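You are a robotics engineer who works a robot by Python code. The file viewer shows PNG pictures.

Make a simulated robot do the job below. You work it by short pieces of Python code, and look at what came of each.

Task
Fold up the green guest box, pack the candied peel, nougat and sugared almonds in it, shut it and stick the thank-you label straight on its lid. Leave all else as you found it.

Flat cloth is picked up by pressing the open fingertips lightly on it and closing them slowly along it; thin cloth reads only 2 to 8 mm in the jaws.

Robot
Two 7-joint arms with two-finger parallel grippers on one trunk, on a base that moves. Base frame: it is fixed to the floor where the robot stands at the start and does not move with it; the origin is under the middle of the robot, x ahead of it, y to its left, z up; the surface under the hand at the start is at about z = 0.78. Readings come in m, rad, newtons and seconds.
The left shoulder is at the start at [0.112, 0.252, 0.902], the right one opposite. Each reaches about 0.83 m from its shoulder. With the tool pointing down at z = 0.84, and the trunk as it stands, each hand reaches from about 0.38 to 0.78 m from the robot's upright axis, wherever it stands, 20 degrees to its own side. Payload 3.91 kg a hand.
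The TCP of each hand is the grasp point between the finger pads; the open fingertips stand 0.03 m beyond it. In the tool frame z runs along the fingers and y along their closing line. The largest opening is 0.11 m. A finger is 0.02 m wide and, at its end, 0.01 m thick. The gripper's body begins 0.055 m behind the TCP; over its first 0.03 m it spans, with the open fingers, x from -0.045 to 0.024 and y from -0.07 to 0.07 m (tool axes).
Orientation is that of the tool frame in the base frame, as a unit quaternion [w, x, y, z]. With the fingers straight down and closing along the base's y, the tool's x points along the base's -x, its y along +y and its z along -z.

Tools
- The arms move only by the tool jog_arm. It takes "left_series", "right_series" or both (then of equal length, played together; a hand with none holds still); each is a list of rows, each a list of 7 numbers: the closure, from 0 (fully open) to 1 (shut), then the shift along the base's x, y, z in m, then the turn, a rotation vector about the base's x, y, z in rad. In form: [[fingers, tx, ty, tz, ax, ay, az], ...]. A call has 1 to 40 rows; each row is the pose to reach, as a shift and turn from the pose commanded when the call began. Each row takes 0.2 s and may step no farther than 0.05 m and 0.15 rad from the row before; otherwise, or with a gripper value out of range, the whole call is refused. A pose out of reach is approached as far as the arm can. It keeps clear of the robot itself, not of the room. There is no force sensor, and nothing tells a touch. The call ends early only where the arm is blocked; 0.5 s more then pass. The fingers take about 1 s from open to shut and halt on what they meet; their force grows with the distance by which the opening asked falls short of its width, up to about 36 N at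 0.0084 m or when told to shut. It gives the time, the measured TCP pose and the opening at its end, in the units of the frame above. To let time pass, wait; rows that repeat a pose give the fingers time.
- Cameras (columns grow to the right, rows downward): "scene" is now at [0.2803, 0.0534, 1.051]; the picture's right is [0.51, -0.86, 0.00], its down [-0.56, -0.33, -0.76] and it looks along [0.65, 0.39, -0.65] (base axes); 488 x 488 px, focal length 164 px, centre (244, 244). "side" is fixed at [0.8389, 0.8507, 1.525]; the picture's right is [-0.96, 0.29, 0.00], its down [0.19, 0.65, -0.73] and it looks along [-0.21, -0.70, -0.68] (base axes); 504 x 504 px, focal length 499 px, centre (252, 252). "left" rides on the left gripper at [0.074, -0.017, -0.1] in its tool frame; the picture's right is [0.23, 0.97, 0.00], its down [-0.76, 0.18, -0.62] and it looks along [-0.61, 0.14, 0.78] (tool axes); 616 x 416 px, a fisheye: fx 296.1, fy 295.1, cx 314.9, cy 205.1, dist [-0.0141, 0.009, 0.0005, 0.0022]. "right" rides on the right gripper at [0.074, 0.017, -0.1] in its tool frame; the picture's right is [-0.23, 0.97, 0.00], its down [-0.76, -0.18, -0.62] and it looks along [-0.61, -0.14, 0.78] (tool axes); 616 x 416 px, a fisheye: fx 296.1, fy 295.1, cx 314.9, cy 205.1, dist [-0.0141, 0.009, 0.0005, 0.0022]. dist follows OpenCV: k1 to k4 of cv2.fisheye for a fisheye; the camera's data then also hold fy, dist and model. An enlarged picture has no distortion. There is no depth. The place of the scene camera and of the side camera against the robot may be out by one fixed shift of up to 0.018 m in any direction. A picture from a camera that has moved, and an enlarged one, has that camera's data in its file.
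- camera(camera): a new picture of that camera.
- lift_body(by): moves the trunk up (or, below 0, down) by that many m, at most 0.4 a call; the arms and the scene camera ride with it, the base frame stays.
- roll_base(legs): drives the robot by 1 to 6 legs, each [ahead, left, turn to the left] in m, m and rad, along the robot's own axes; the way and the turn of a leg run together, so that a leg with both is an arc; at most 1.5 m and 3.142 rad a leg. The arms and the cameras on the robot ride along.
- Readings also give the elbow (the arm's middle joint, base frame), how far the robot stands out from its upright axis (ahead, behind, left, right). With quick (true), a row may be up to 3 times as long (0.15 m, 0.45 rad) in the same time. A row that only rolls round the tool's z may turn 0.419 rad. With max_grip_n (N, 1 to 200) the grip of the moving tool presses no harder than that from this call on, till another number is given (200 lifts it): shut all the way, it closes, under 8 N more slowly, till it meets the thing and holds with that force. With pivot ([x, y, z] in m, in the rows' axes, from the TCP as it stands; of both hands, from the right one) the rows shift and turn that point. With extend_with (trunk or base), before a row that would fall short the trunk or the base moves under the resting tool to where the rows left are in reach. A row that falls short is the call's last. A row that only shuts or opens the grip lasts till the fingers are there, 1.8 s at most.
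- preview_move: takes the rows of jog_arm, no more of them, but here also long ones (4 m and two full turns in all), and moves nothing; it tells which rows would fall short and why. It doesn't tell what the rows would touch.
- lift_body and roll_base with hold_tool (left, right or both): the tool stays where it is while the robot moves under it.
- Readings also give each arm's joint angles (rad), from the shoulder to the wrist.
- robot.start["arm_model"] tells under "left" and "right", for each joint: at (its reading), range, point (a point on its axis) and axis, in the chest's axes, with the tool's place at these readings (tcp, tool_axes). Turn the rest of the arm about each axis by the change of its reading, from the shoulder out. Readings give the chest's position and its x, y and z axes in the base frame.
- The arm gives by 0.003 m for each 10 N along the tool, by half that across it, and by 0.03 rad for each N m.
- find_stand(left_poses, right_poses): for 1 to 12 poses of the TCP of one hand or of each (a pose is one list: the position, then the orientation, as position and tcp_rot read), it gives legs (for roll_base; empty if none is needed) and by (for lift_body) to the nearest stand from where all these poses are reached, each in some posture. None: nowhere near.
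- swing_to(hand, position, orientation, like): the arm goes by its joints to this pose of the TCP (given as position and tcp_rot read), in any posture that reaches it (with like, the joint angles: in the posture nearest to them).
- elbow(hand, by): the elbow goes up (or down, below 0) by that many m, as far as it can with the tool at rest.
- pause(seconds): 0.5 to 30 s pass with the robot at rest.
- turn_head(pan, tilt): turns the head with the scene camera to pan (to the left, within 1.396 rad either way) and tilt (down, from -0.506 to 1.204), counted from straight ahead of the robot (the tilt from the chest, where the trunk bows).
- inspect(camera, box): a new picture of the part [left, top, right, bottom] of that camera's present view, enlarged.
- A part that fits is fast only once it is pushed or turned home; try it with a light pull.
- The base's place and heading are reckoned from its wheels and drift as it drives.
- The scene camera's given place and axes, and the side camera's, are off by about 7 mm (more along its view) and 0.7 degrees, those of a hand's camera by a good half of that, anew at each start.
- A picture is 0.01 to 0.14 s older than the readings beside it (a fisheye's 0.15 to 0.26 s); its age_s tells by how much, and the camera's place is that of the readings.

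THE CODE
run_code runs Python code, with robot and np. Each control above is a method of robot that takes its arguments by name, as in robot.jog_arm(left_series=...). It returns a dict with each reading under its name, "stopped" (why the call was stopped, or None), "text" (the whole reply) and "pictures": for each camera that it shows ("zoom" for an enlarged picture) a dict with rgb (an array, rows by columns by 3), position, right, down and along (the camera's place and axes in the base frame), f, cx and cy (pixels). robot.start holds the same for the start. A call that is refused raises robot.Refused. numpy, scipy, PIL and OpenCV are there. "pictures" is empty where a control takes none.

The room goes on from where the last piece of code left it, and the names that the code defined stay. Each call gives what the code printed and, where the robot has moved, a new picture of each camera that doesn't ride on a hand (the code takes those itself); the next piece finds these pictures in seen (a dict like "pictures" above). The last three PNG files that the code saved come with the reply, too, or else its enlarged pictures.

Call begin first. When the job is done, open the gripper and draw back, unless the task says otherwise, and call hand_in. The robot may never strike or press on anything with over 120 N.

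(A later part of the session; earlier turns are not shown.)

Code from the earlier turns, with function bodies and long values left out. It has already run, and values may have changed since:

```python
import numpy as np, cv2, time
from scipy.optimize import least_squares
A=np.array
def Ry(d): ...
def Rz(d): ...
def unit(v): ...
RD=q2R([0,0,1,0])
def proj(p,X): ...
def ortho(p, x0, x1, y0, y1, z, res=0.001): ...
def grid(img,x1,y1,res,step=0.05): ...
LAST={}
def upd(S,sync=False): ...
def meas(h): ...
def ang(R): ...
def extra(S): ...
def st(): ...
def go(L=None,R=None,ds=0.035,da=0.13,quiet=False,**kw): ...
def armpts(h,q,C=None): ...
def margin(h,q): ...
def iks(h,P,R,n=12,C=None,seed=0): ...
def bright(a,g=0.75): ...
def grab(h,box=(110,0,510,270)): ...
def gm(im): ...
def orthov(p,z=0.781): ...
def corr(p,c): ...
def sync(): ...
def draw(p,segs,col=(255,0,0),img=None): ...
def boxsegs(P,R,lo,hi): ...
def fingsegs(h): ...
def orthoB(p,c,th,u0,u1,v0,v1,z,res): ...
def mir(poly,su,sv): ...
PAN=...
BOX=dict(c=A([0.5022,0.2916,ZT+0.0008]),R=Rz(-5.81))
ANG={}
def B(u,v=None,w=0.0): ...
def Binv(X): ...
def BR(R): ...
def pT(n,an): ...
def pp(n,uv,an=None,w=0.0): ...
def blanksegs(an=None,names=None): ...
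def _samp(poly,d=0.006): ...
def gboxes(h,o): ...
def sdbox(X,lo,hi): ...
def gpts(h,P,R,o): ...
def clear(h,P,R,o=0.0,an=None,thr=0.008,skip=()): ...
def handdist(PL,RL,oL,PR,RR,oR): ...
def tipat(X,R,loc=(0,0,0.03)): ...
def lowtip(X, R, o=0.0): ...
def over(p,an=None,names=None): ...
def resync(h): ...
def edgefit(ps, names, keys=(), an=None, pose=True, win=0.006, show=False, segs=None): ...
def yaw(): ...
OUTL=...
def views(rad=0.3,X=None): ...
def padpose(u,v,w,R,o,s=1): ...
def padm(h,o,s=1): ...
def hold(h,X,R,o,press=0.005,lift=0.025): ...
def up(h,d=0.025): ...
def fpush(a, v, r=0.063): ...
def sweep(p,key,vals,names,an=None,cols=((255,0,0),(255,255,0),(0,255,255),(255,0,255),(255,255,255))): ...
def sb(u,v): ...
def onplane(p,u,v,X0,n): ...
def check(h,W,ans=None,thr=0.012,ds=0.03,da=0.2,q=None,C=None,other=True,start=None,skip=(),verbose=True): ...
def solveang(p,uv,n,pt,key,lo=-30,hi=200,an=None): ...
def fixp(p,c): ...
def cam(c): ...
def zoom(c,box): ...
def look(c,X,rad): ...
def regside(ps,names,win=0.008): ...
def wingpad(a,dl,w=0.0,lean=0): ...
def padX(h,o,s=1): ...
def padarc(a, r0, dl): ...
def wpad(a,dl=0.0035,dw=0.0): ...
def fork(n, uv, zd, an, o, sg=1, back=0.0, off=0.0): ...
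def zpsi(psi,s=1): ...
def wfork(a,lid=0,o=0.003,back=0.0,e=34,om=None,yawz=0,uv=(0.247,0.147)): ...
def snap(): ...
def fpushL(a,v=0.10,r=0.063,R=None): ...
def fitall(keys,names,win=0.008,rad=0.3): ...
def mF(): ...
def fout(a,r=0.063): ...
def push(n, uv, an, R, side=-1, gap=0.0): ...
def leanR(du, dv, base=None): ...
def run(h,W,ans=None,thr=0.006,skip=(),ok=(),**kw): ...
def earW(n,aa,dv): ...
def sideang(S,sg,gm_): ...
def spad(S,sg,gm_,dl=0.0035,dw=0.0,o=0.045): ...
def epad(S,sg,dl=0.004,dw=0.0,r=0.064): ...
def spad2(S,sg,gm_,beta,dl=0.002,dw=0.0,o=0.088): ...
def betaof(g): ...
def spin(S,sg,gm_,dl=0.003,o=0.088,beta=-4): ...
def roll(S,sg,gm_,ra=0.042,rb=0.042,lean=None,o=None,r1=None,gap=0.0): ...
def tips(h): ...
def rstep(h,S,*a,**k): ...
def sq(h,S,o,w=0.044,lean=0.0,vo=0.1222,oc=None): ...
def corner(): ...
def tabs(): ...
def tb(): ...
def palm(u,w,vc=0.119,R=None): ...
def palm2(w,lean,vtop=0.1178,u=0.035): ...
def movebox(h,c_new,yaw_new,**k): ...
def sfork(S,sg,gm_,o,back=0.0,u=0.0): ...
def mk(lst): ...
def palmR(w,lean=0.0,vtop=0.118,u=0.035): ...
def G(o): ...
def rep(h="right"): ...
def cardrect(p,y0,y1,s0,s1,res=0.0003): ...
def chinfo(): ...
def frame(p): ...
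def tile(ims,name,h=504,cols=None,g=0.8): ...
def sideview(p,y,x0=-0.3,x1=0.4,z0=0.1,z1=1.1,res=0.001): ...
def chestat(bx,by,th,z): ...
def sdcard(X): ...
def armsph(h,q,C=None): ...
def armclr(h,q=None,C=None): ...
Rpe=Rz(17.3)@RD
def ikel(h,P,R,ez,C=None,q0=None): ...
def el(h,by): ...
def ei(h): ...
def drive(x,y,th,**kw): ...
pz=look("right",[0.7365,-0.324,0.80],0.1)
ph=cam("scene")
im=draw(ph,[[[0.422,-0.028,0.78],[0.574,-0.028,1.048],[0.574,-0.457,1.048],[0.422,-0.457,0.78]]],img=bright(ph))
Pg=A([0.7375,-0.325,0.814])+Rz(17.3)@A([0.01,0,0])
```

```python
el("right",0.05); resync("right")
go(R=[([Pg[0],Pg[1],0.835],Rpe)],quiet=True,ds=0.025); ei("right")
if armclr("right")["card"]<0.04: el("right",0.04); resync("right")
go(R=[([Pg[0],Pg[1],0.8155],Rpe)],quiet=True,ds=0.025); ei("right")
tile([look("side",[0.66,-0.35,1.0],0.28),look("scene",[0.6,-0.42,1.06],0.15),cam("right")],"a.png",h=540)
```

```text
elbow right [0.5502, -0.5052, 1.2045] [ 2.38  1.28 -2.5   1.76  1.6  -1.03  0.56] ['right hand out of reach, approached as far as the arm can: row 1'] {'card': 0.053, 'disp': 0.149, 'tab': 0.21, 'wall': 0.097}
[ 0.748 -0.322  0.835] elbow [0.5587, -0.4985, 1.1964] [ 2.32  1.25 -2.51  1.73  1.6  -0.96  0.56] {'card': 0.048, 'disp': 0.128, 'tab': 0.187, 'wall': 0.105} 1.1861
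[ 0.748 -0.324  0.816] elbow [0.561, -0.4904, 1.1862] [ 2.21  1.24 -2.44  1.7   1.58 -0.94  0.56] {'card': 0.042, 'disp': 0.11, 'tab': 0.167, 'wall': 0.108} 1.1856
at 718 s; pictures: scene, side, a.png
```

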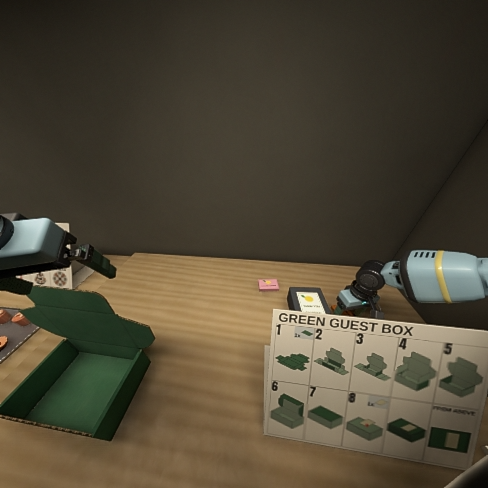

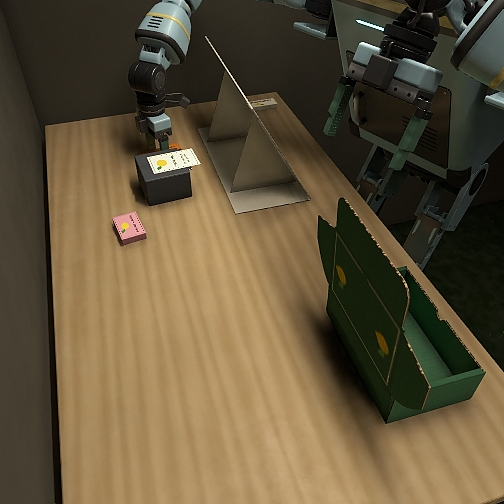

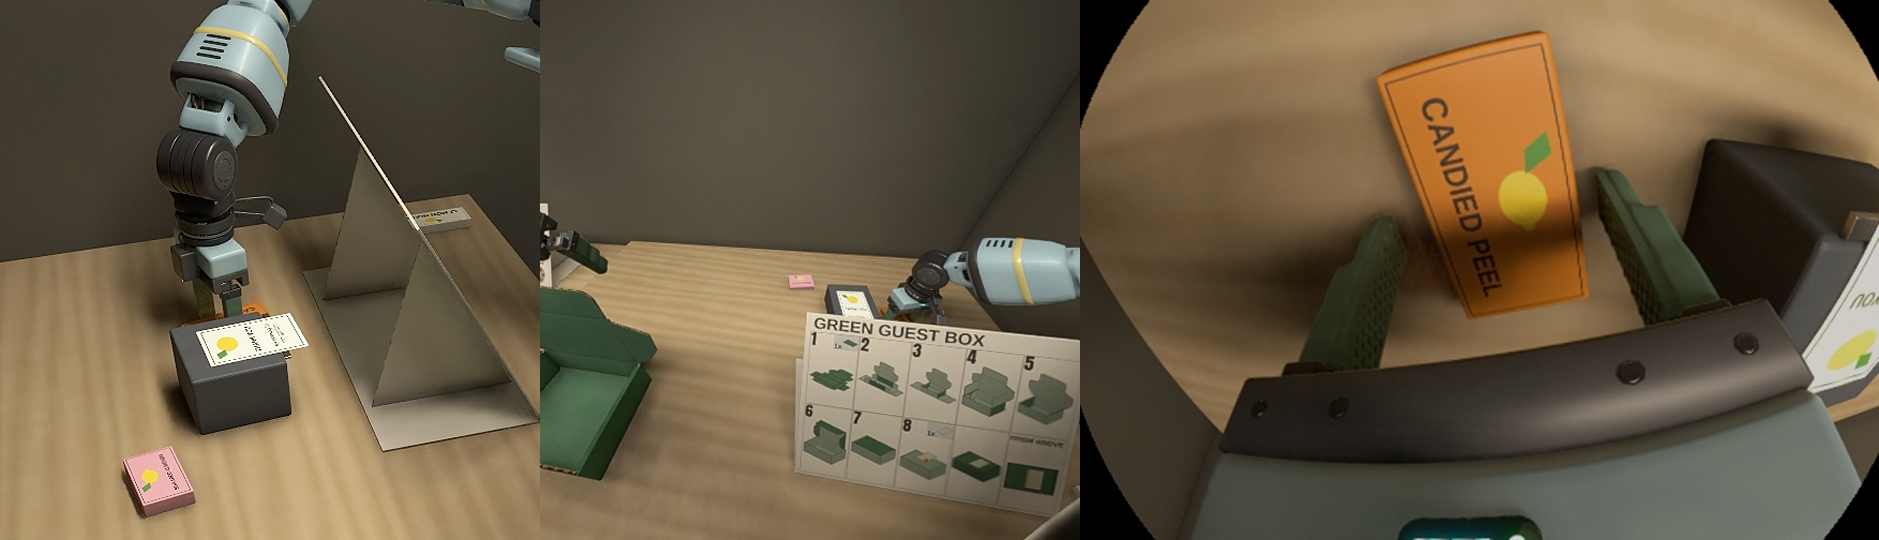

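```python
go(R=[(None,None,1.0)],max_grip_n=12,quiet=True); ei("right"); print(LAST["right_opening"])
zg=meas("right")[0][2]
go(R=[([Pg[0],Pg[1],0.90],)],quiet=True,ds=0.025); ei("right"); print(LAST["right_opening"])
go(R=[([Pg[0]+0.01,Pg[1]+0.01,1.0],)],quiet=True); ei("right")
tile([look("side",[0.7,-0.33,0.95],0.22),cam("right")],"a.png",h=540)
```

```text
[ 0.746 -0.323  0.816] elbow [0.561, -0.4904, 1.1862] [ 2.21  1.24 -2.44  1.7   1.58 -0.94  0.56] {'card': 0.042, 'disp': 0.11, 'tab': 0.167, 'wall': 0.108} 1.1855
0.0545
[ 0.748 -0.323  0.899] elbow [0.5314, -0.5234, 1.185] [ 2.25  1.39 -2.16  1.81  1.55 -1.25  0.55] {'card': 0.055, 'disp': 0.189, 'tab': 0.251, 'wall': 0.076} 1.1843
0.0545
[ 0.757 -0.313  0.999] elbow [0.5294, -0.5219, 1.201] [ 2.37  1.39 -2.    1.81  1.64 -1.53  0.55] {'card': 0.105, 'disp': 0.284, 'tab': 0.344, 'wall': 0.076} 1.1843
at 722 s; pictures: scene, side, a.png
```

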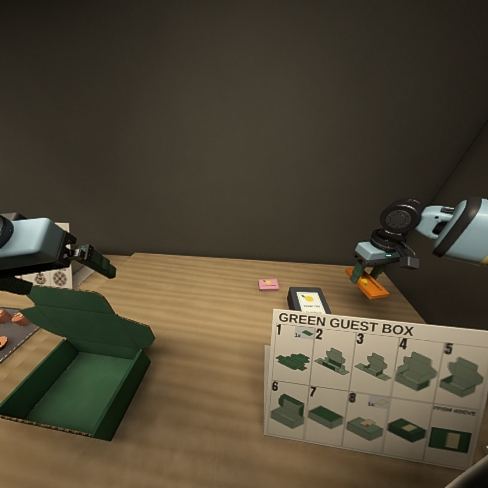

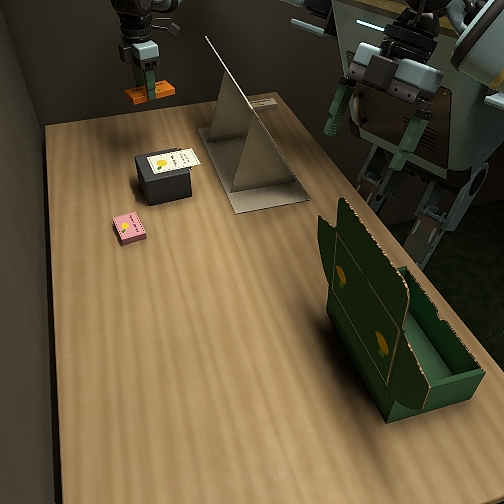

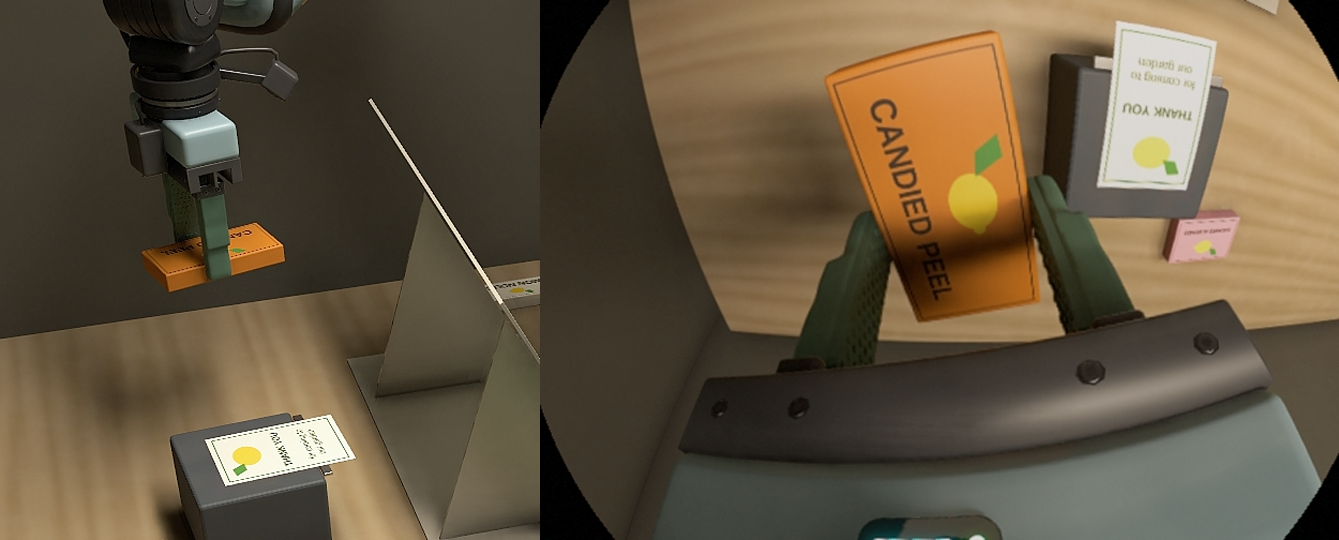

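```python
go(R=[([0.77,-0.24,1.09],Rz(20)@Ry(-6)@RD),([0.76,-0.17,1.15],Rz(25)@Ry(-15)@RD),([0.68,-0.05,1.15],)],quiet=True); ei("right"); ei("left")
drive(0.04,0.05,0); ei("right")
drive(-0.03,0.47,0); ei("right"); ei("left")
upd(robot.turn_head(pan=0,tilt=0.8))
ps=[look("scene",B(0.02,0,0.05),0.27)]
tile([over(ps[0])],"a.png",h=800)
```

```text
[ 0.681 -0.052  1.15 ] elbow [0.602, -0.3798, 1.3117] [ 2.56  0.81 -1.82  1.97  1.78 -1.48  1.12] {'card': 0.167, 'disp': 0.399, 'tab': 0.377, 'wall': 0.221} 1.1847
[0.5   0.318 1.169] elbow [0.2367, 0.4924, 1.2171] [ 2.08  0.8  -1.16  2.09  1.46 -1.83  1.22] {'card': 0.393, 'disp': 0.628, 'tab': 0.368, 'wall': 0.555} 1.1847
base [0.0399, 0.0529, -0.005] None [] [0.502, 0.28, 0.544, 0.545]
[ 0.511 -0.159  1.151] elbow [0.3014, -0.4199, 1.3108] [ 2.56  0.81 -1.82  1.97  1.78 -1.48  1.12] {'card': 0.248, 'disp': 0.472, 'tab': 0.392, 'wall': 0.177} 1.1848
base [-0.0336, 0.4728, 0.007] None [] [0.501, 0.28, 0.545, 0.543]
[0.442 0.261 1.15 ] elbow [0.2354, 0.0015, 1.3125] [ 2.56  0.81 -1.82  1.96  1.78 -1.48  1.12] {'card': 0.341, 'disp': 0.584, 'tab': 0.415, 'wall': 0.588} 1.1852
[0.436 0.673 1.169] elbow [0.2706, 0.9445, 1.2154] [ 2.08  0.8  -1.16  2.09  1.46 -1.83  1.22] {'card': 0.731, 'disp': 0.933, 'tab': 0.372, 'wall': 0.628} 1.1852
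at 733 s; pictures: scene, side, a.png
```

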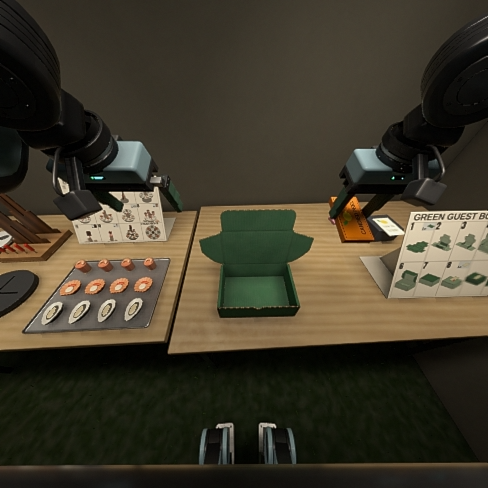

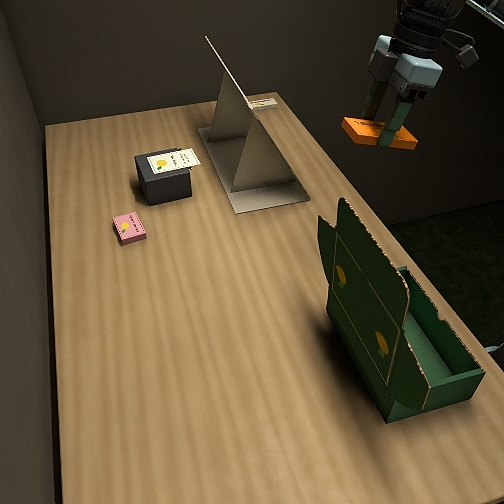

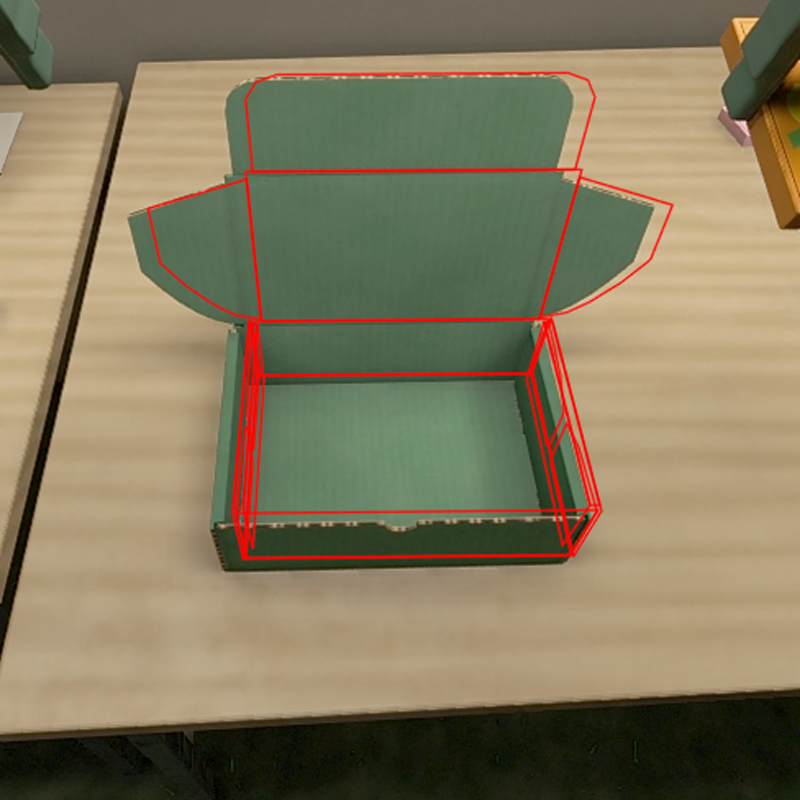

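```python
TRAY=[("base",(-.079,-.11,-.001),(-.079,.11,-.001),(-1,0,-1)),("base",(-.07,.1222,.080),(.07,.1222,.080),(0,1,0)),("base",(-.07,-.1222,.080),(.07,-.1222,.080),(0,-1,0)),
      ("base",(-.079,.1222,.005),(-.079,.1222,.075),(0,1,0)),("base",(-.079,-.1222,.005),(-.079,-.1222,.075),(0,-1,0))]
def lidedges(names):
    out=[]
    for n,a,b in OUTL:
        if n in names:
            a,b=A(a),A(b); nn=unit([(b-a)[1],-(b-a)[0]]); nn=-nn if (a-np.mean(PAN[n][3],0))@nn<0 else nn
            out.append((n,(*a,0),(*b,0),(*nn,0)))
    return out
def fit2(ps,keys=("lid",),names=("T","WL","WR"),wins=(0.02,0.008,0.003),pose=True,extra_=TRAY):
    an=dict(ANG); c0_,R0_=BOX["c"].copy(),BOX["R"].copy(); E=[]
    for n,a,b,nn in list(extra_)+lidedges(names):
        a,b=A(a,float),A(b,float); k=max(int(np.linalg.norm(b-a)/0.008),2); E+=[(n,a+(b-a)*(i+.5)/k,unit(nn)) for i in range(k)]
    def setx(x):
        if pose: BOX["c"]=c0_+[x[0],x[1],0]; BOX["R"]=Rz(x[2]*300)@R0_
        return {**an,**{k:an.get(k,0)+x[3+i]*600 for i,k in enumerate(keys)}}
    def pts_(d,off=0):
        out=np.zeros((len(E),3))
        for n in set(e[0] for e in E):
            ii=[i for i,e in enumerate(E) if e[0]==n]; R,t=pT(n,d); out[ii]=B(A([E[i][1]+off*E[i][2] for i in ii])@R.T+t)
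        return out
    x=np.zeros(3+len(keys)); Gs=[cv2.GaussianBlur(gm(p["rgb"]),(0,0),1.0) for p in ps]
    for wn in wins:
        d=setx(x); X=pts_(d); X2=pts_(d,0.001); M=[]
        for k,(p,g) in enumerate(zip(ps,Gs)):
            uv=proj(p,X); nv=proj(p,X2)-uv; ts=np.linspace(-wn,wn,61)*1000; H,W=g.shape
            for i in range(len(E)):
                q=(uv[i]+ts[:,None]*nv[i]).astype(np.float32)
                if q.min()<1 or q[:,0].max()>W-2 or q[:,1].max()>H-2: continue
                s=cv2.remap(g,q[None,:,0],q[None,:,1],cv2.INTER_LINEAR)[0]
                if s[:3].mean()<0.7 or s[-3:].mean()>0.25: continue
                j=len(s)-np.argmax(s[::-1]>=0.5); t=ts[j-1]+(ts[j]-ts[j-1])*(s[j-1]-.5)/(s[j-1]-s[j]+1e-9)
                M.append((k,i,uv[i]+t*nv[i],nv[i]/(nv[i]@nv[i])))
        def f(x):
            X=pts_(setx(x)); U=[proj(p,X) for p in ps]
            return np.r_[[(U[k][i]-t)@nv for k,i,t,nv in M],x*20]
        s=least_squares(f,x,loss="soft_l1",f_scale=0.7,x_scale=0.001); x=s.x
    d=setx(x); ANG.update({k:float(d[k]) for k in keys})
    print("fit n",len(M),"/",len(E),"med mm",round(float(np.median(np.abs(s.fun))),2),"c",BOX["c"],"yaw",round(yaw(),2),{k:round(d[k],1) for k in keys})
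fit2(ps); tile([over(ps[0])],"a.png",h=800)
```

```text
fit n 130 / 131 med mm 0.4 c [0.44  0.439 0.781] yaw 1.59 {'lid': np.float64(-3.7)}
at 733 s; pictures: a.png
```

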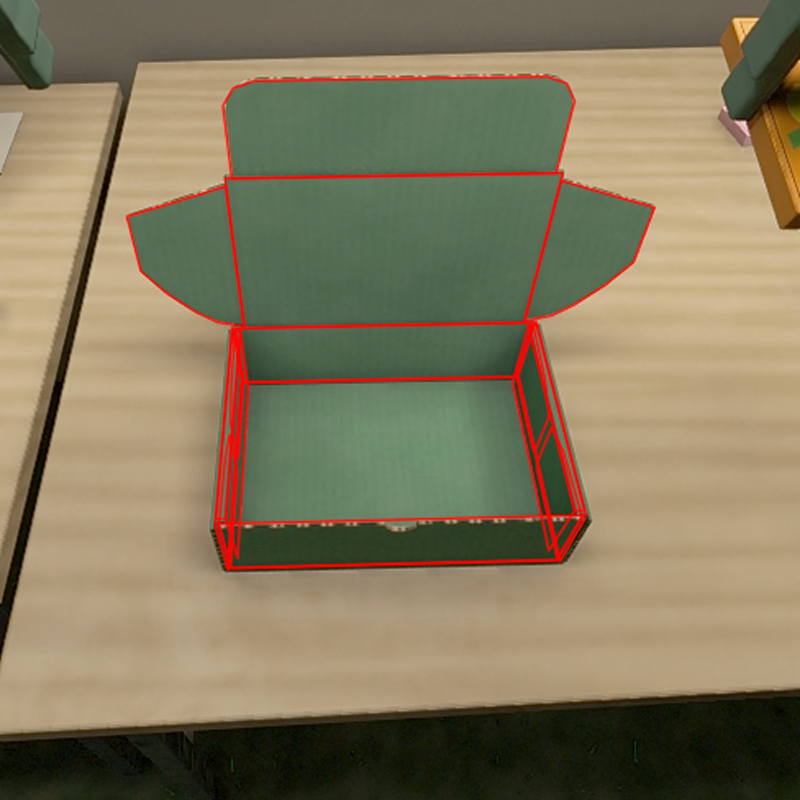

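```python
Rb=BR(RD); wt=zg-0.780+0.0012   # TCP height over box floor centre plane
W=[(B(-0.04,-0.10,0.30),BR(Ry(-8)@RD)),(B(-0.02,0.0,0.22),Rb),(B(0.014,0.058,0.15),Rb)]
run("right",W); ei("right")
check("right",[(B(0.018,0.058,wt),Rb,G(0.062))],thr=0.015)
tile([over(cam("right")),over(look("scene",B(0,0,0.06),0.18))],"a.png",h=650)
```

```text
check right {} q [ 2.1   0.09 -1.92  1.47  1.75 -1.25  1.31]
L [0.4362 0.6727 1.1694] err mm [ 0.2 -0.1  0.8] rot deg [ 0.1 -0.   0. ] open 0.1099 q [ 2.07  0.8  -1.16  2.09  1.45 -1.83  1.22]
R [0.4536 0.4987 0.9304] err mm [ 1.2  1.4 -0.6] rot deg [-0.1  0.1  0. ] open 0.0545 q [ 2.08  0.09 -1.91  1.46  1.73 -1.27  1.3 ]
[0.454 0.499 0.93 ] elbow [0.3556, 0.2186, 1.2077] [ 2.08  0.09 -1.91  1.46  1.73 -1.27  1.3 ] {'card': 0.308, 'disp': 0.535, 'tab': 0.282, 'wall': 0.53} 1.1874
check right {'lid-arm': (0.0113, 0), 'T-arm': (0.0113, 0), 'rL-tip+': (0.0135, 0), 'rL-sh+': (0.0075, 0), 'IL-tip+': (0.0135, 0), 'IL-sh+': (0.0075, 0), 'eBL-sh+': (0.012, 0), 'SL-sh+': (0.014, 0), 'base-tip+': (0.0074, 0), 'base-tip-': (0.0074, 0), 'lid-motor': (0.0147, 0), 'SL-body': (0.014, 0), 'rL-body': (0.0134, 0), 'IL-body': (0.0134, 0)} q [ 1.88  0.03 -2.01  1.31  1.61 -1.12  1.27]
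at 736 s; pictures: scene, side, a.png
```

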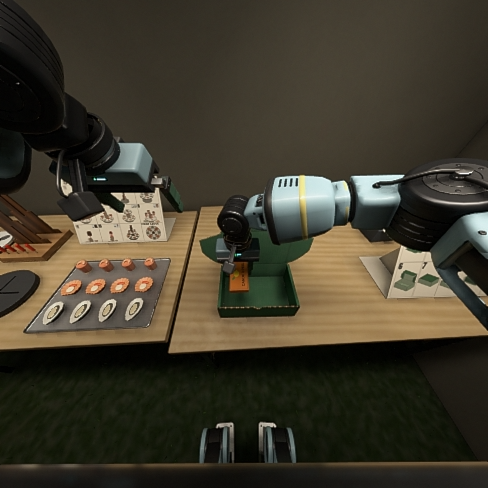

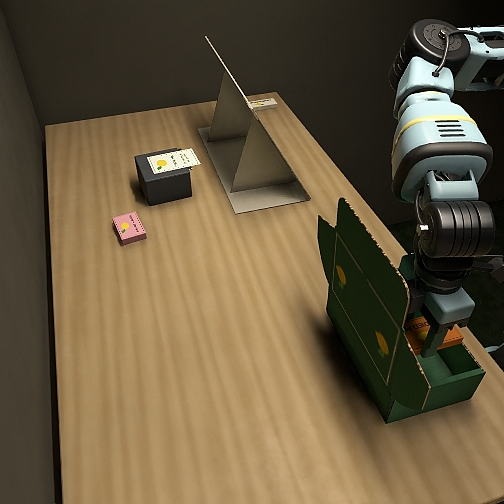

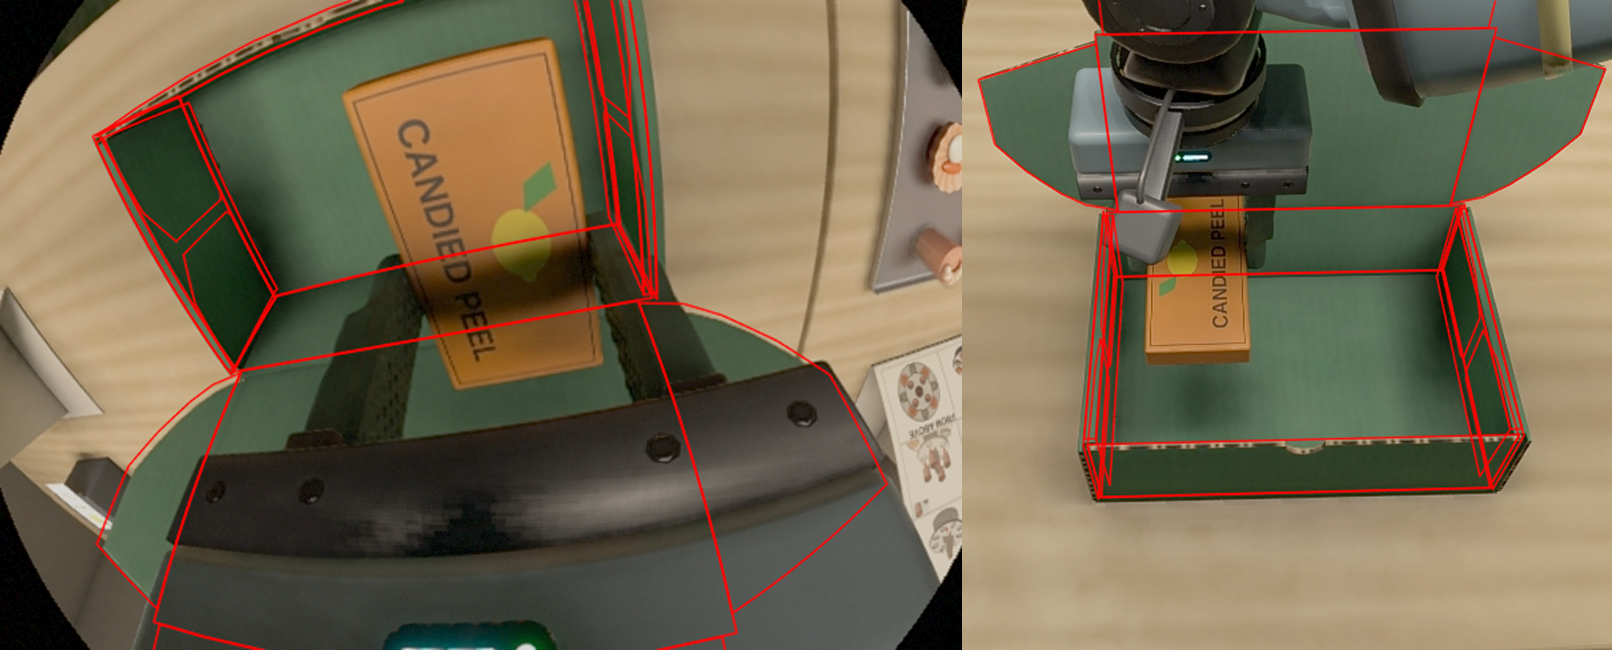

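```python
go(R=[(B(0.017,0.058,0.06),Rb)],quiet=True,ds=0.025); go(R=[(B(0.017,0.058,wt-0.0005),Rb)],ds=0.01,quiet=True); rep()
go(R=[(None,None,G(0.063))],quiet=True); rep()
go(R=[(B(0.014,0.058,0.14),Rb)],quiet=True,ds=0.025)
p1=cam("right")
run("right",[(B(-0.02,0.0,0.22),Rb,G(0.075)),(B(-0.02,-0.14,0.30),BR(Ry(-8)@RD)),([0.43,0.24,1.13],Ry(-15)@RD)],quiet=True)
tile([p1,over(look("scene",B(0,0,0.06),0.18))],"a.png",h=650)
```

```text
(array([0.0852, 0.0073]), array([0.0307, 0.0073]), 0.0545) err [-0.7 -0.   0.4] rot [-0.   0.1  0. ]
(array([0.0894, 0.0073]), array([0.0266, 0.0073]), 0.0628) err [-0.7 -0.   0.4] rot [-0.   0.1  0. ]
check right {} q [ 2.55  0.9  -1.84  2.05  1.74 -1.47  1.12]
at 744 s; pictures: scene, side, a.png
```

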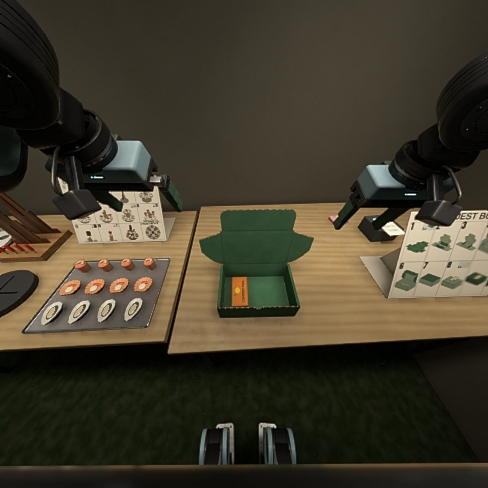

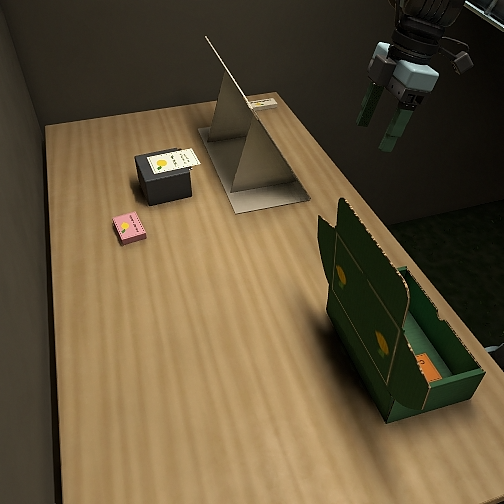

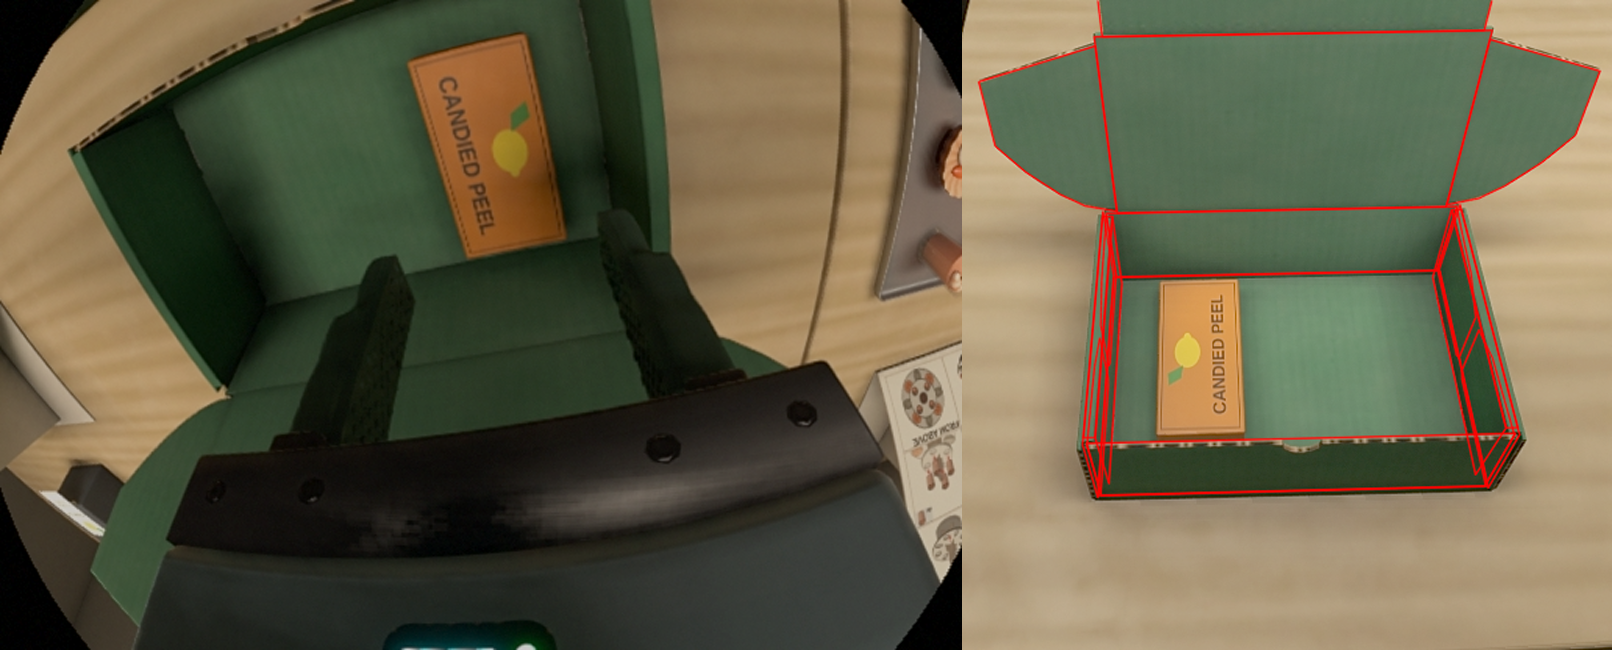

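```python
Pn=A([0.405,-0.531,0.813]); Rn=Rz(3)@RD
for bx,by,th,z in [(-0.03,0.05,0,1.17),(0.0,0.08,0,1.17),(0.03,0.12,0,1.17),(0.03,0.10,-10,1.17)]:
    C=chestat(bx,by,th,z); q=None; print(bx,by,th,z)
    for P in (Pn+[0,0,0.15],Pn):
      for ez in (1.0,1.1,1.18):
        q,e=ikel("right",P,Rn,ez,C,q); print("   ",np.round(armpts("right",q,C)[3],3),round(e,4),armclr("right",q,C),np.round(q,2))
```

```text
-0.03 0.05 0 1.17
    [ 0.118 -0.501  1.043] 0.0002 {'card': 0.154, 'disp': 0.442, 'tab': 0.234, 'wall': 0.064} [ 0.87  1.12 -0.04  1.54  1.11 -1.98 -0.06]
    [ 0.101 -0.522  1.1  ] 0.0 {'card': 0.154, 'disp': 0.442, 'tab': 0.281, 'wall': 0.055} [ 1.    1.32 -0.39  1.54  1.35 -1.77  0.01]
    [ 0.097 -0.528  1.179] 0.0 {'card': 0.154, 'disp': 0.442, 'tab': 0.315, 'wall': 0.05} [ 2.44  1.43 -2.11  1.54  1.63 -1.48  0.04]
    [ 0.1   -0.485  1.   ] 0.0 {'card': 0.087, 'disp': 0.369, 'tab': 0.15, 'wall': 0.07} [ 0.67  1.03 -0.14  1.41  1.03 -1.63 -0.12]
    [ 0.112 -0.519  1.1  ] 0.0 {'card': 0.087, 'disp': 0.369, 'tab': 0.165, 'wall': 0.056} [ 1.23  1.33 -1.12  1.41  1.45 -1.26  0.01]
    [ 0.151 -0.512  1.177] 0.0 {'card': 0.087, 'disp': 0.369, 'tab': 0.165, 'wall': 0.059} [ 2.31  1.25 -2.54  1.41  1.81 -0.94 -0.01]
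0.0 0.08 0 1.17
    [ 0.121 -0.478  1.043] 0.0002 {'card': 0.154, 'disp': 0.442, 'tab': 0.234, 'wall': 0.071} [ 0.69  1.15  0.15  1.55  1.12 -1.98 -0.14]
    [ 0.103 -0.497  1.1  ] 0.0 {'card': 0.154, 'disp': 0.442, 'tab': 0.281, 'wall': 0.065} [ 0.66  1.36 -0.04  1.55  1.36 -1.77 -0.07]
    [ 0.098 -0.503  1.174] 0.0 {'card': 0.154, 'disp': 0.442, 'tab': 0.315, 'wall': 0.062} [ 2.88  1.52 -2.54  1.55  1.62 -1.5  -0.04]
    [ 0.104 -0.461  1.   ] 0.0 {'card': 0.087, 'disp': 0.369, 'tab': 0.15, 'wall': 0.071} [ 0.53  1.05  0.03  1.42  1.03 -1.63 -0.2 ]
    [ 0.114 -0.495  1.1  ] 0.0 {'card': 0.087, 'disp': 0.369, 'tab': 0.165, 'wall': 0.065} [ 0.91  1.39 -0.79  1.42  1.45 -1.26 -0.07]
    [ 0.148 -0.493  1.17 ] 0.0 {'card': 0.087, 'disp': 0.369, 'tab': 0.165, 'wall': 0.066} [ 2.35  1.36 -2.54  1.42  1.76 -0.98 -0.08]
0.03 0.12 0 1.17
    [ 0.103 -0.465  1.143] 0.0006 {'card': 0.155, 'disp': 0.442, 'tab': 0.302, 'wall': 0.071} [ 2.94  1.64 -2.48  1.5   1.51 -1.61 -0.17]
    [ 0.103 -0.465  1.144] 0.0002 {'card': 0.154, 'disp': 0.442, 'tab': 0.303, 'wall': 0.071} [ 2.94  1.64 -2.48  1.5   1.51 -1.6  -0.17]
    [ 0.104 -0.465  1.178] 0.0 {'card': 0.154, 'disp': 0.442, 'tab': 0.315, 'wall': 0.071} [ 0.99  1.64 -0.66  1.5   1.64 -1.48 -0.17]
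    [ 0.116 -0.423  1.   ] 0.0 {'card': 0.087, 'disp': 0.369, 'tab': 0.149, 'wall': 0.071} [ 0.42  1.05  0.2   1.37  1.02 -1.63 -0.33]
    [ 0.121 -0.458  1.1  ] 0.0 {'card': 0.087, 'disp': 0.369, 'tab': 0.165, 'wall': 0.071} [ 0.52  1.41 -0.39  1.37  1.46 -1.26 -0.2 ]
    [ 0.149 -0.46   1.161] 0.0 {'card': 0.087, 'disp': 0.369, 'tab': 0.165, 'wall': 0.071} [ 2.37  1.45 -2.54  1.37  1.76 -1.01 -0.21]
0.03 0.1 -10 1.17
    [ 0.125 -0.46   1.045] 0.0002 {'card': 0.154, 'disp': 0.442, 'tab': 0.233, 'wall': 0.071} [ 1.1   1.04 -0.25  1.44  1.06 -1.98 -0.21]
    [ 0.105 -0.48   1.1  ] 0.0 {'card': 0.154, 'disp': 0.442, 'tab': 0.28, 'wall': 0.07} [ 1.33  1.22 -0.71  1.44  1.33 -1.77 -0.12]
    [ 0.101 -0.487  1.179] 0.0 {'card': 0.154, 'disp': 0.442, 'tab': 0.315, 'wall': 0.068} [ 2.22  1.3  -1.9   1.44  1.65 -1.48 -0.1 ]
    [ 0.109 -0.443  1.   ] 0.0 {'card': 0.087, 'disp': 0.369, 'tab': 0.149, 'wall': 0.071} [ 0.89  0.97 -0.33  1.31  1.   -1.63 -0.26]
    [ 0.117 -0.478  1.1  ] 0.0 {'card': 0.087, 'disp': 0.369, 'tab': 0.165, 'wall': 0.071} [ 1.5   1.22 -1.39  1.31  1.48 -1.26 -0.13]
    [ 0.159 -0.47   1.18 ] 0.0 {'card': 0.087, 'disp': 0.369, 'tab': 0.165, 'wall': 0.071} [ 2.24  1.09 -2.51  1.31  1.92 -0.92 -0.18]
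at 744 s; pictures: none, as the robot has not moved
```

```python
drive(0.01,0.10,-10); upd(robot.turn_head(pan=-0.7,tilt=0.75)); ei("right")
ph=look("scene",[0.42,-0.45,0.85],0.25)
im=draw(ph,[[[0.422,-0.028,0.78],[0.574,-0.028,1.048],[0.574,-0.457,1.048],[0.422,-0.457,0.78]],[[0.35,-0.515,.795],[0.468,-.509,.795],[.47,-.548,.795],[.351,-.554,.795],[0.35,-0.515,.795]]],img=bright(ph))
run("right",[([0.40,-0.36,1.08],Ry(-8)@RD),([0.385,-0.47,1.0],Rn)]); ei("right")
pz=look("right",[0.407,-0.531,0.795],0.1)
tile([im,grid(ortho(pz,0.30,0.52,-0.64,-0.42,0.795,0.0004),0.52,-0.42,0.0004,0.02)],"a.png",h=750)
```

```text
base [0.0151, 0.0941, -0.171] None [] [0.489, 0.28, 0.544, 0.565]
[ 0.427 -0.214  1.13 ] elbow [0.1721, -0.4371, 1.2958] [ 2.55  0.9  -1.84  2.05  1.74 -1.47  1.11] {'card': 0.272, 'disp': 0.498, 'tab': 0.418, 'wall': 0.164} 1.1842
check right {} q [ 2.36  1.3  -2.02  1.66  1.67 -1.5   0.11]
L [0.5051 0.2116 1.1695] err mm [-0.2 -0.1  0. ] rot deg [0. 0. 0.] open 0.1099 q [ 2.07  0.8  -1.15  2.09  1.45 -1.83  1.22]
R [ 0.3826 -0.4688  1.0007] err mm [-2.4  1.2  0.7] rot deg [ 0.  -0.2 -0. ] open 0.0748 q [ 2.33  1.3  -1.98  1.66  1.66 -1.5   0.11]
[ 0.383 -0.469  1.001] elbow [0.0762, -0.4909, 1.2102] [ 2.33  1.3  -1.98  1.66  1.66 -1.5   0.11] {'card': 0.181, 'disp': 0.448, 'tab': 0.351, 'wall': 0.09} 1.1855
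at 752 s; pictures: scene, side, a.png
```

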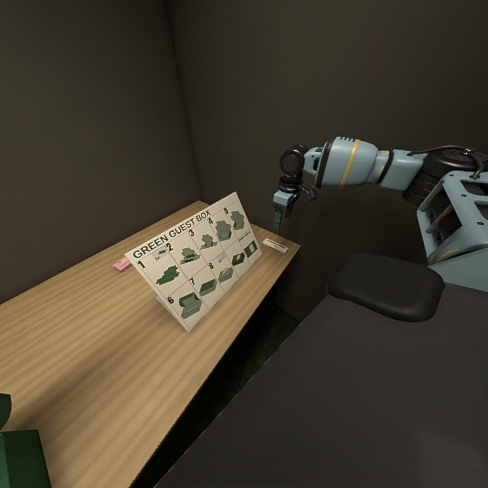

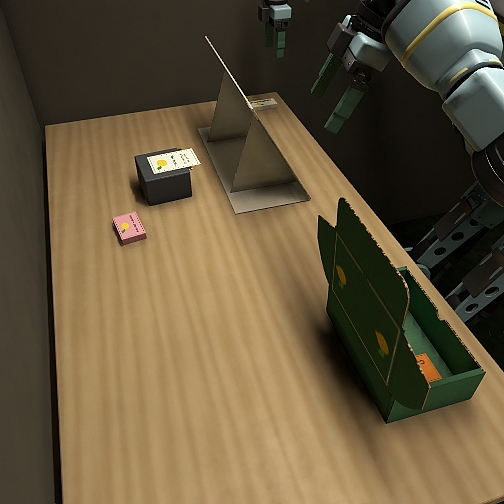

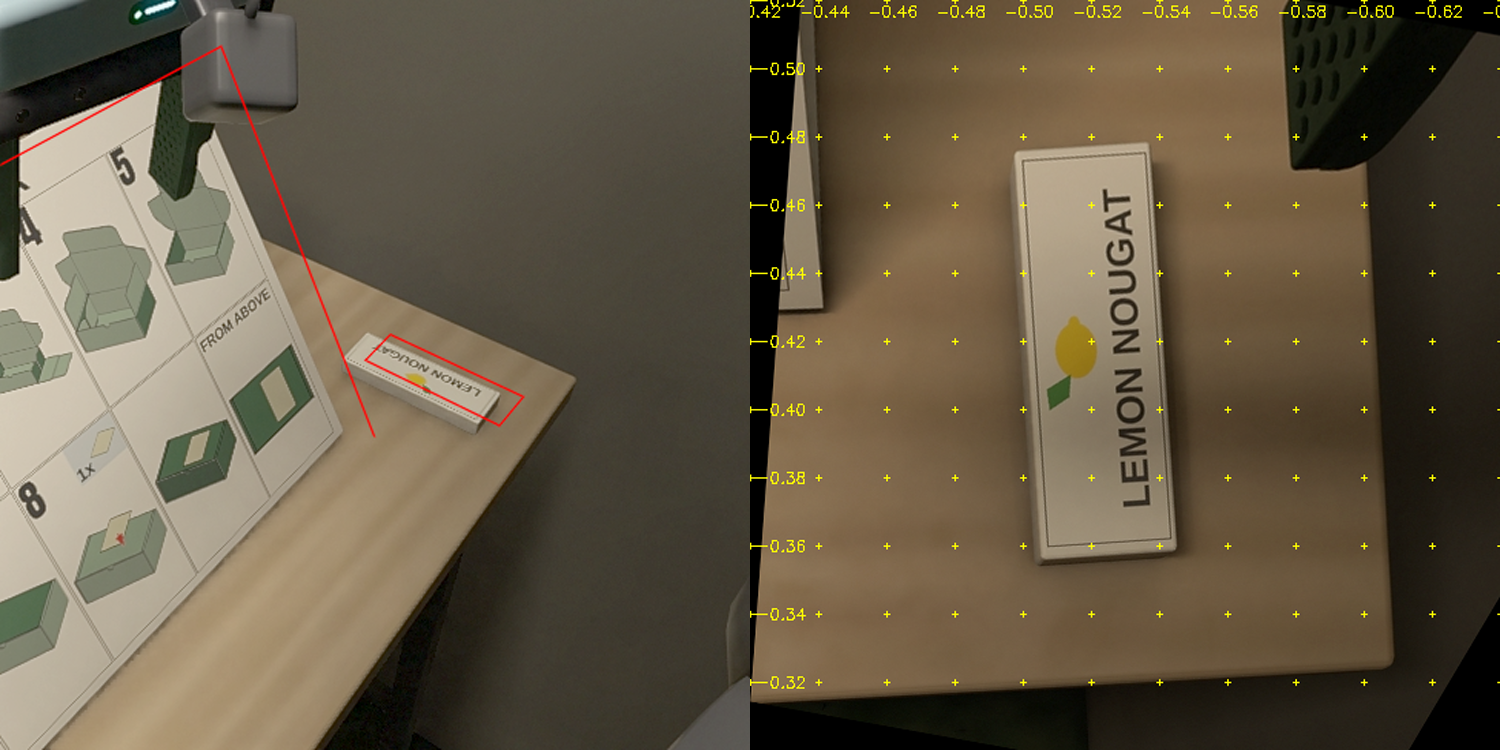

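```python
Rn=Rz(3.6)@RD; Pn=A([0.415,-0.5217,0.8135])
run("right",[([0.40,-0.52,0.93],Rn,G(0.06)),([Pn[0],Pn[1],0.86],)],quiet=True); ei("right")
pz=cam("right"); o_=grid(ortho(pz,0.33,0.51,-0.61,-0.43,0.795,0.0004),0.51,-0.43,0.0004,0.02); st()
go(R=[(Pn,)],ds=0.02,quiet=True); ei("right")
tile([o_,cam("right")],"a.png",h=600)
```

```text
check right {} q [ 2.    1.13 -2.05  1.28  1.72 -1.15 -0.12]
[ 0.414 -0.522  0.859] elbow [0.1316, -0.4783, 1.1743] [ 1.99  1.13 -2.04  1.28  1.72 -1.15 -0.12] {'card': 0.097, 'disp': 0.377, 'tab': 0.213, 'wall': 0.077} 1.1874
L [0.5053 0.2113 1.1696] err mm [ 0.  -0.4  0.1] rot deg [0. 0. 0.] open 0.1099 q [ 2.07  0.8  -1.16  2.09  1.45 -1.83  1.22]
R [ 0.4143 -0.5217  0.859 ] err mm [-0.7  0.  -1. ] rot deg [ 0.2 -0.2 -0. ] open 0.0594 q [ 1.99  1.13 -2.04  1.28  1.72 -1.15 -0.12]
[ 0.415 -0.521  0.814] elbow [0.1486, -0.4716, 1.1522] [ 1.92  1.08 -2.09  1.21  1.77 -1.04 -0.15] {'card': 0.079, 'disp': 0.36, 'tab': 0.166, 'wall': 0.078} 1.1848
at 755 s; pictures: scene, side, a.png
```

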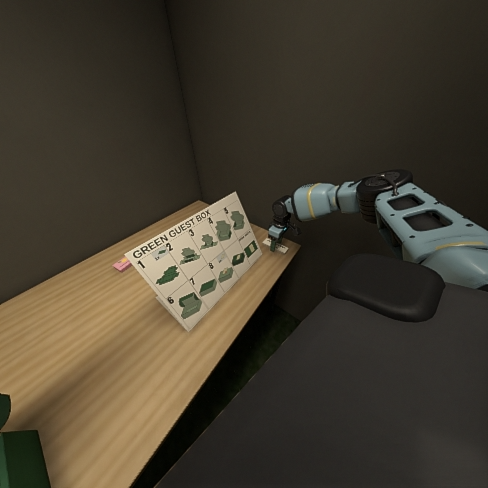

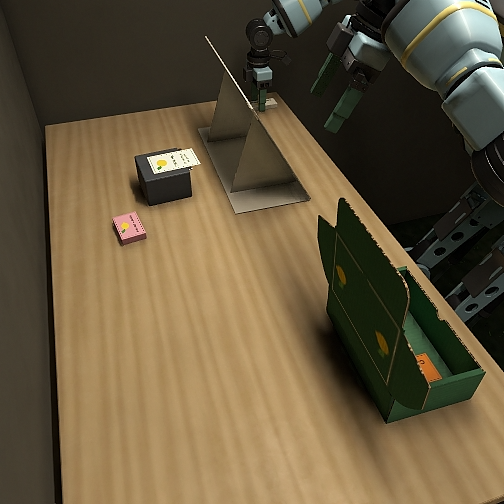

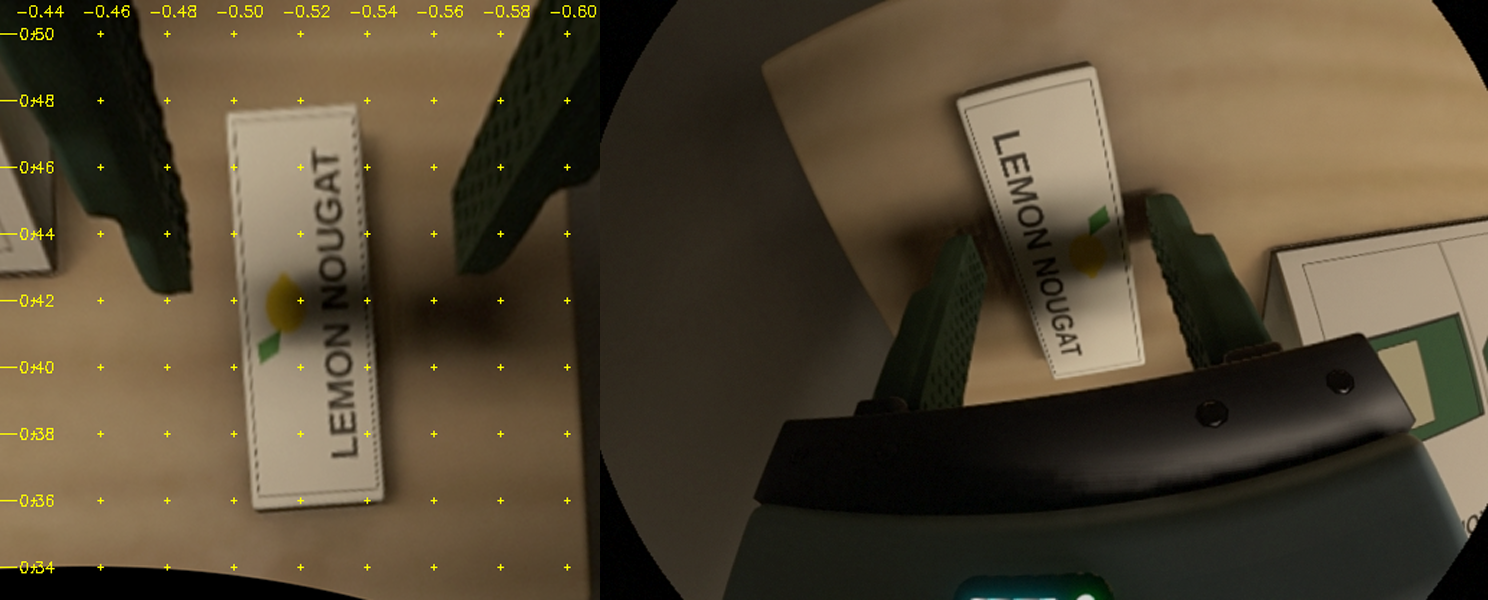

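```python
go(R=[(None,None,1.0)],max_grip_n=12,quiet=True); print(LAST["right_opening"]); zg=meas("right")[0][2]
go(R=[([0.41,-0.522,0.87],),([0.39,-0.51,0.95],)],quiet=True,ds=0.03); ei("right"); p1=cam("right")
run("right",[([0.38,-0.45,1.02],Rn),([0.39,-0.34,1.09],Ry(-8)@RD),([0.42,-0.22,1.15],Rz(-10)@Ry(-15)@RD)],quiet=True); ei("right"); print(LAST["right_opening"])
drive(-0.035,0.50,0); upd(robot.turn_head(pan=0,tilt=0.8))
ps=[look("scene",B(0.02,0,0.05),0.27)]; fit2(ps)
tile([p1,over(ps[0])],"a.png",h=650)
```

```text
0.0396
[ 0.389 -0.51   0.952] elbow [0.0855, -0.4895, 1.1958] [ 2.19  1.28 -1.99  1.5   1.66 -1.37 -0.04] {'card': 0.158, 'disp': 0.435, 'tab': 0.304, 'wall': 0.079} 1.1896
check right {} q [ 2.52  0.92 -1.77  2.04  1.75 -1.53  1.1 ]
[ 0.42  -0.221  1.15 ] elbow [0.1666, -0.4409, 1.2937] [ 2.49  0.92 -1.74  2.04  1.74 -1.54  1.1 ] {'card': 0.292, 'disp': 0.517, 'tab': 0.423, 'wall': 0.159} 1.1902
0.0396
base [-0.0371, 0.5004, 0.007] None [] [0.489, 0.28, 0.545, 0.57]
fit n 128 / 131 med mm 0.35 c [0.4408 0.4459 0.781 ] yaw 2.16 {'lid': np.float64(-3.6)}
at 767 s; pictures: scene, side, a.png
```

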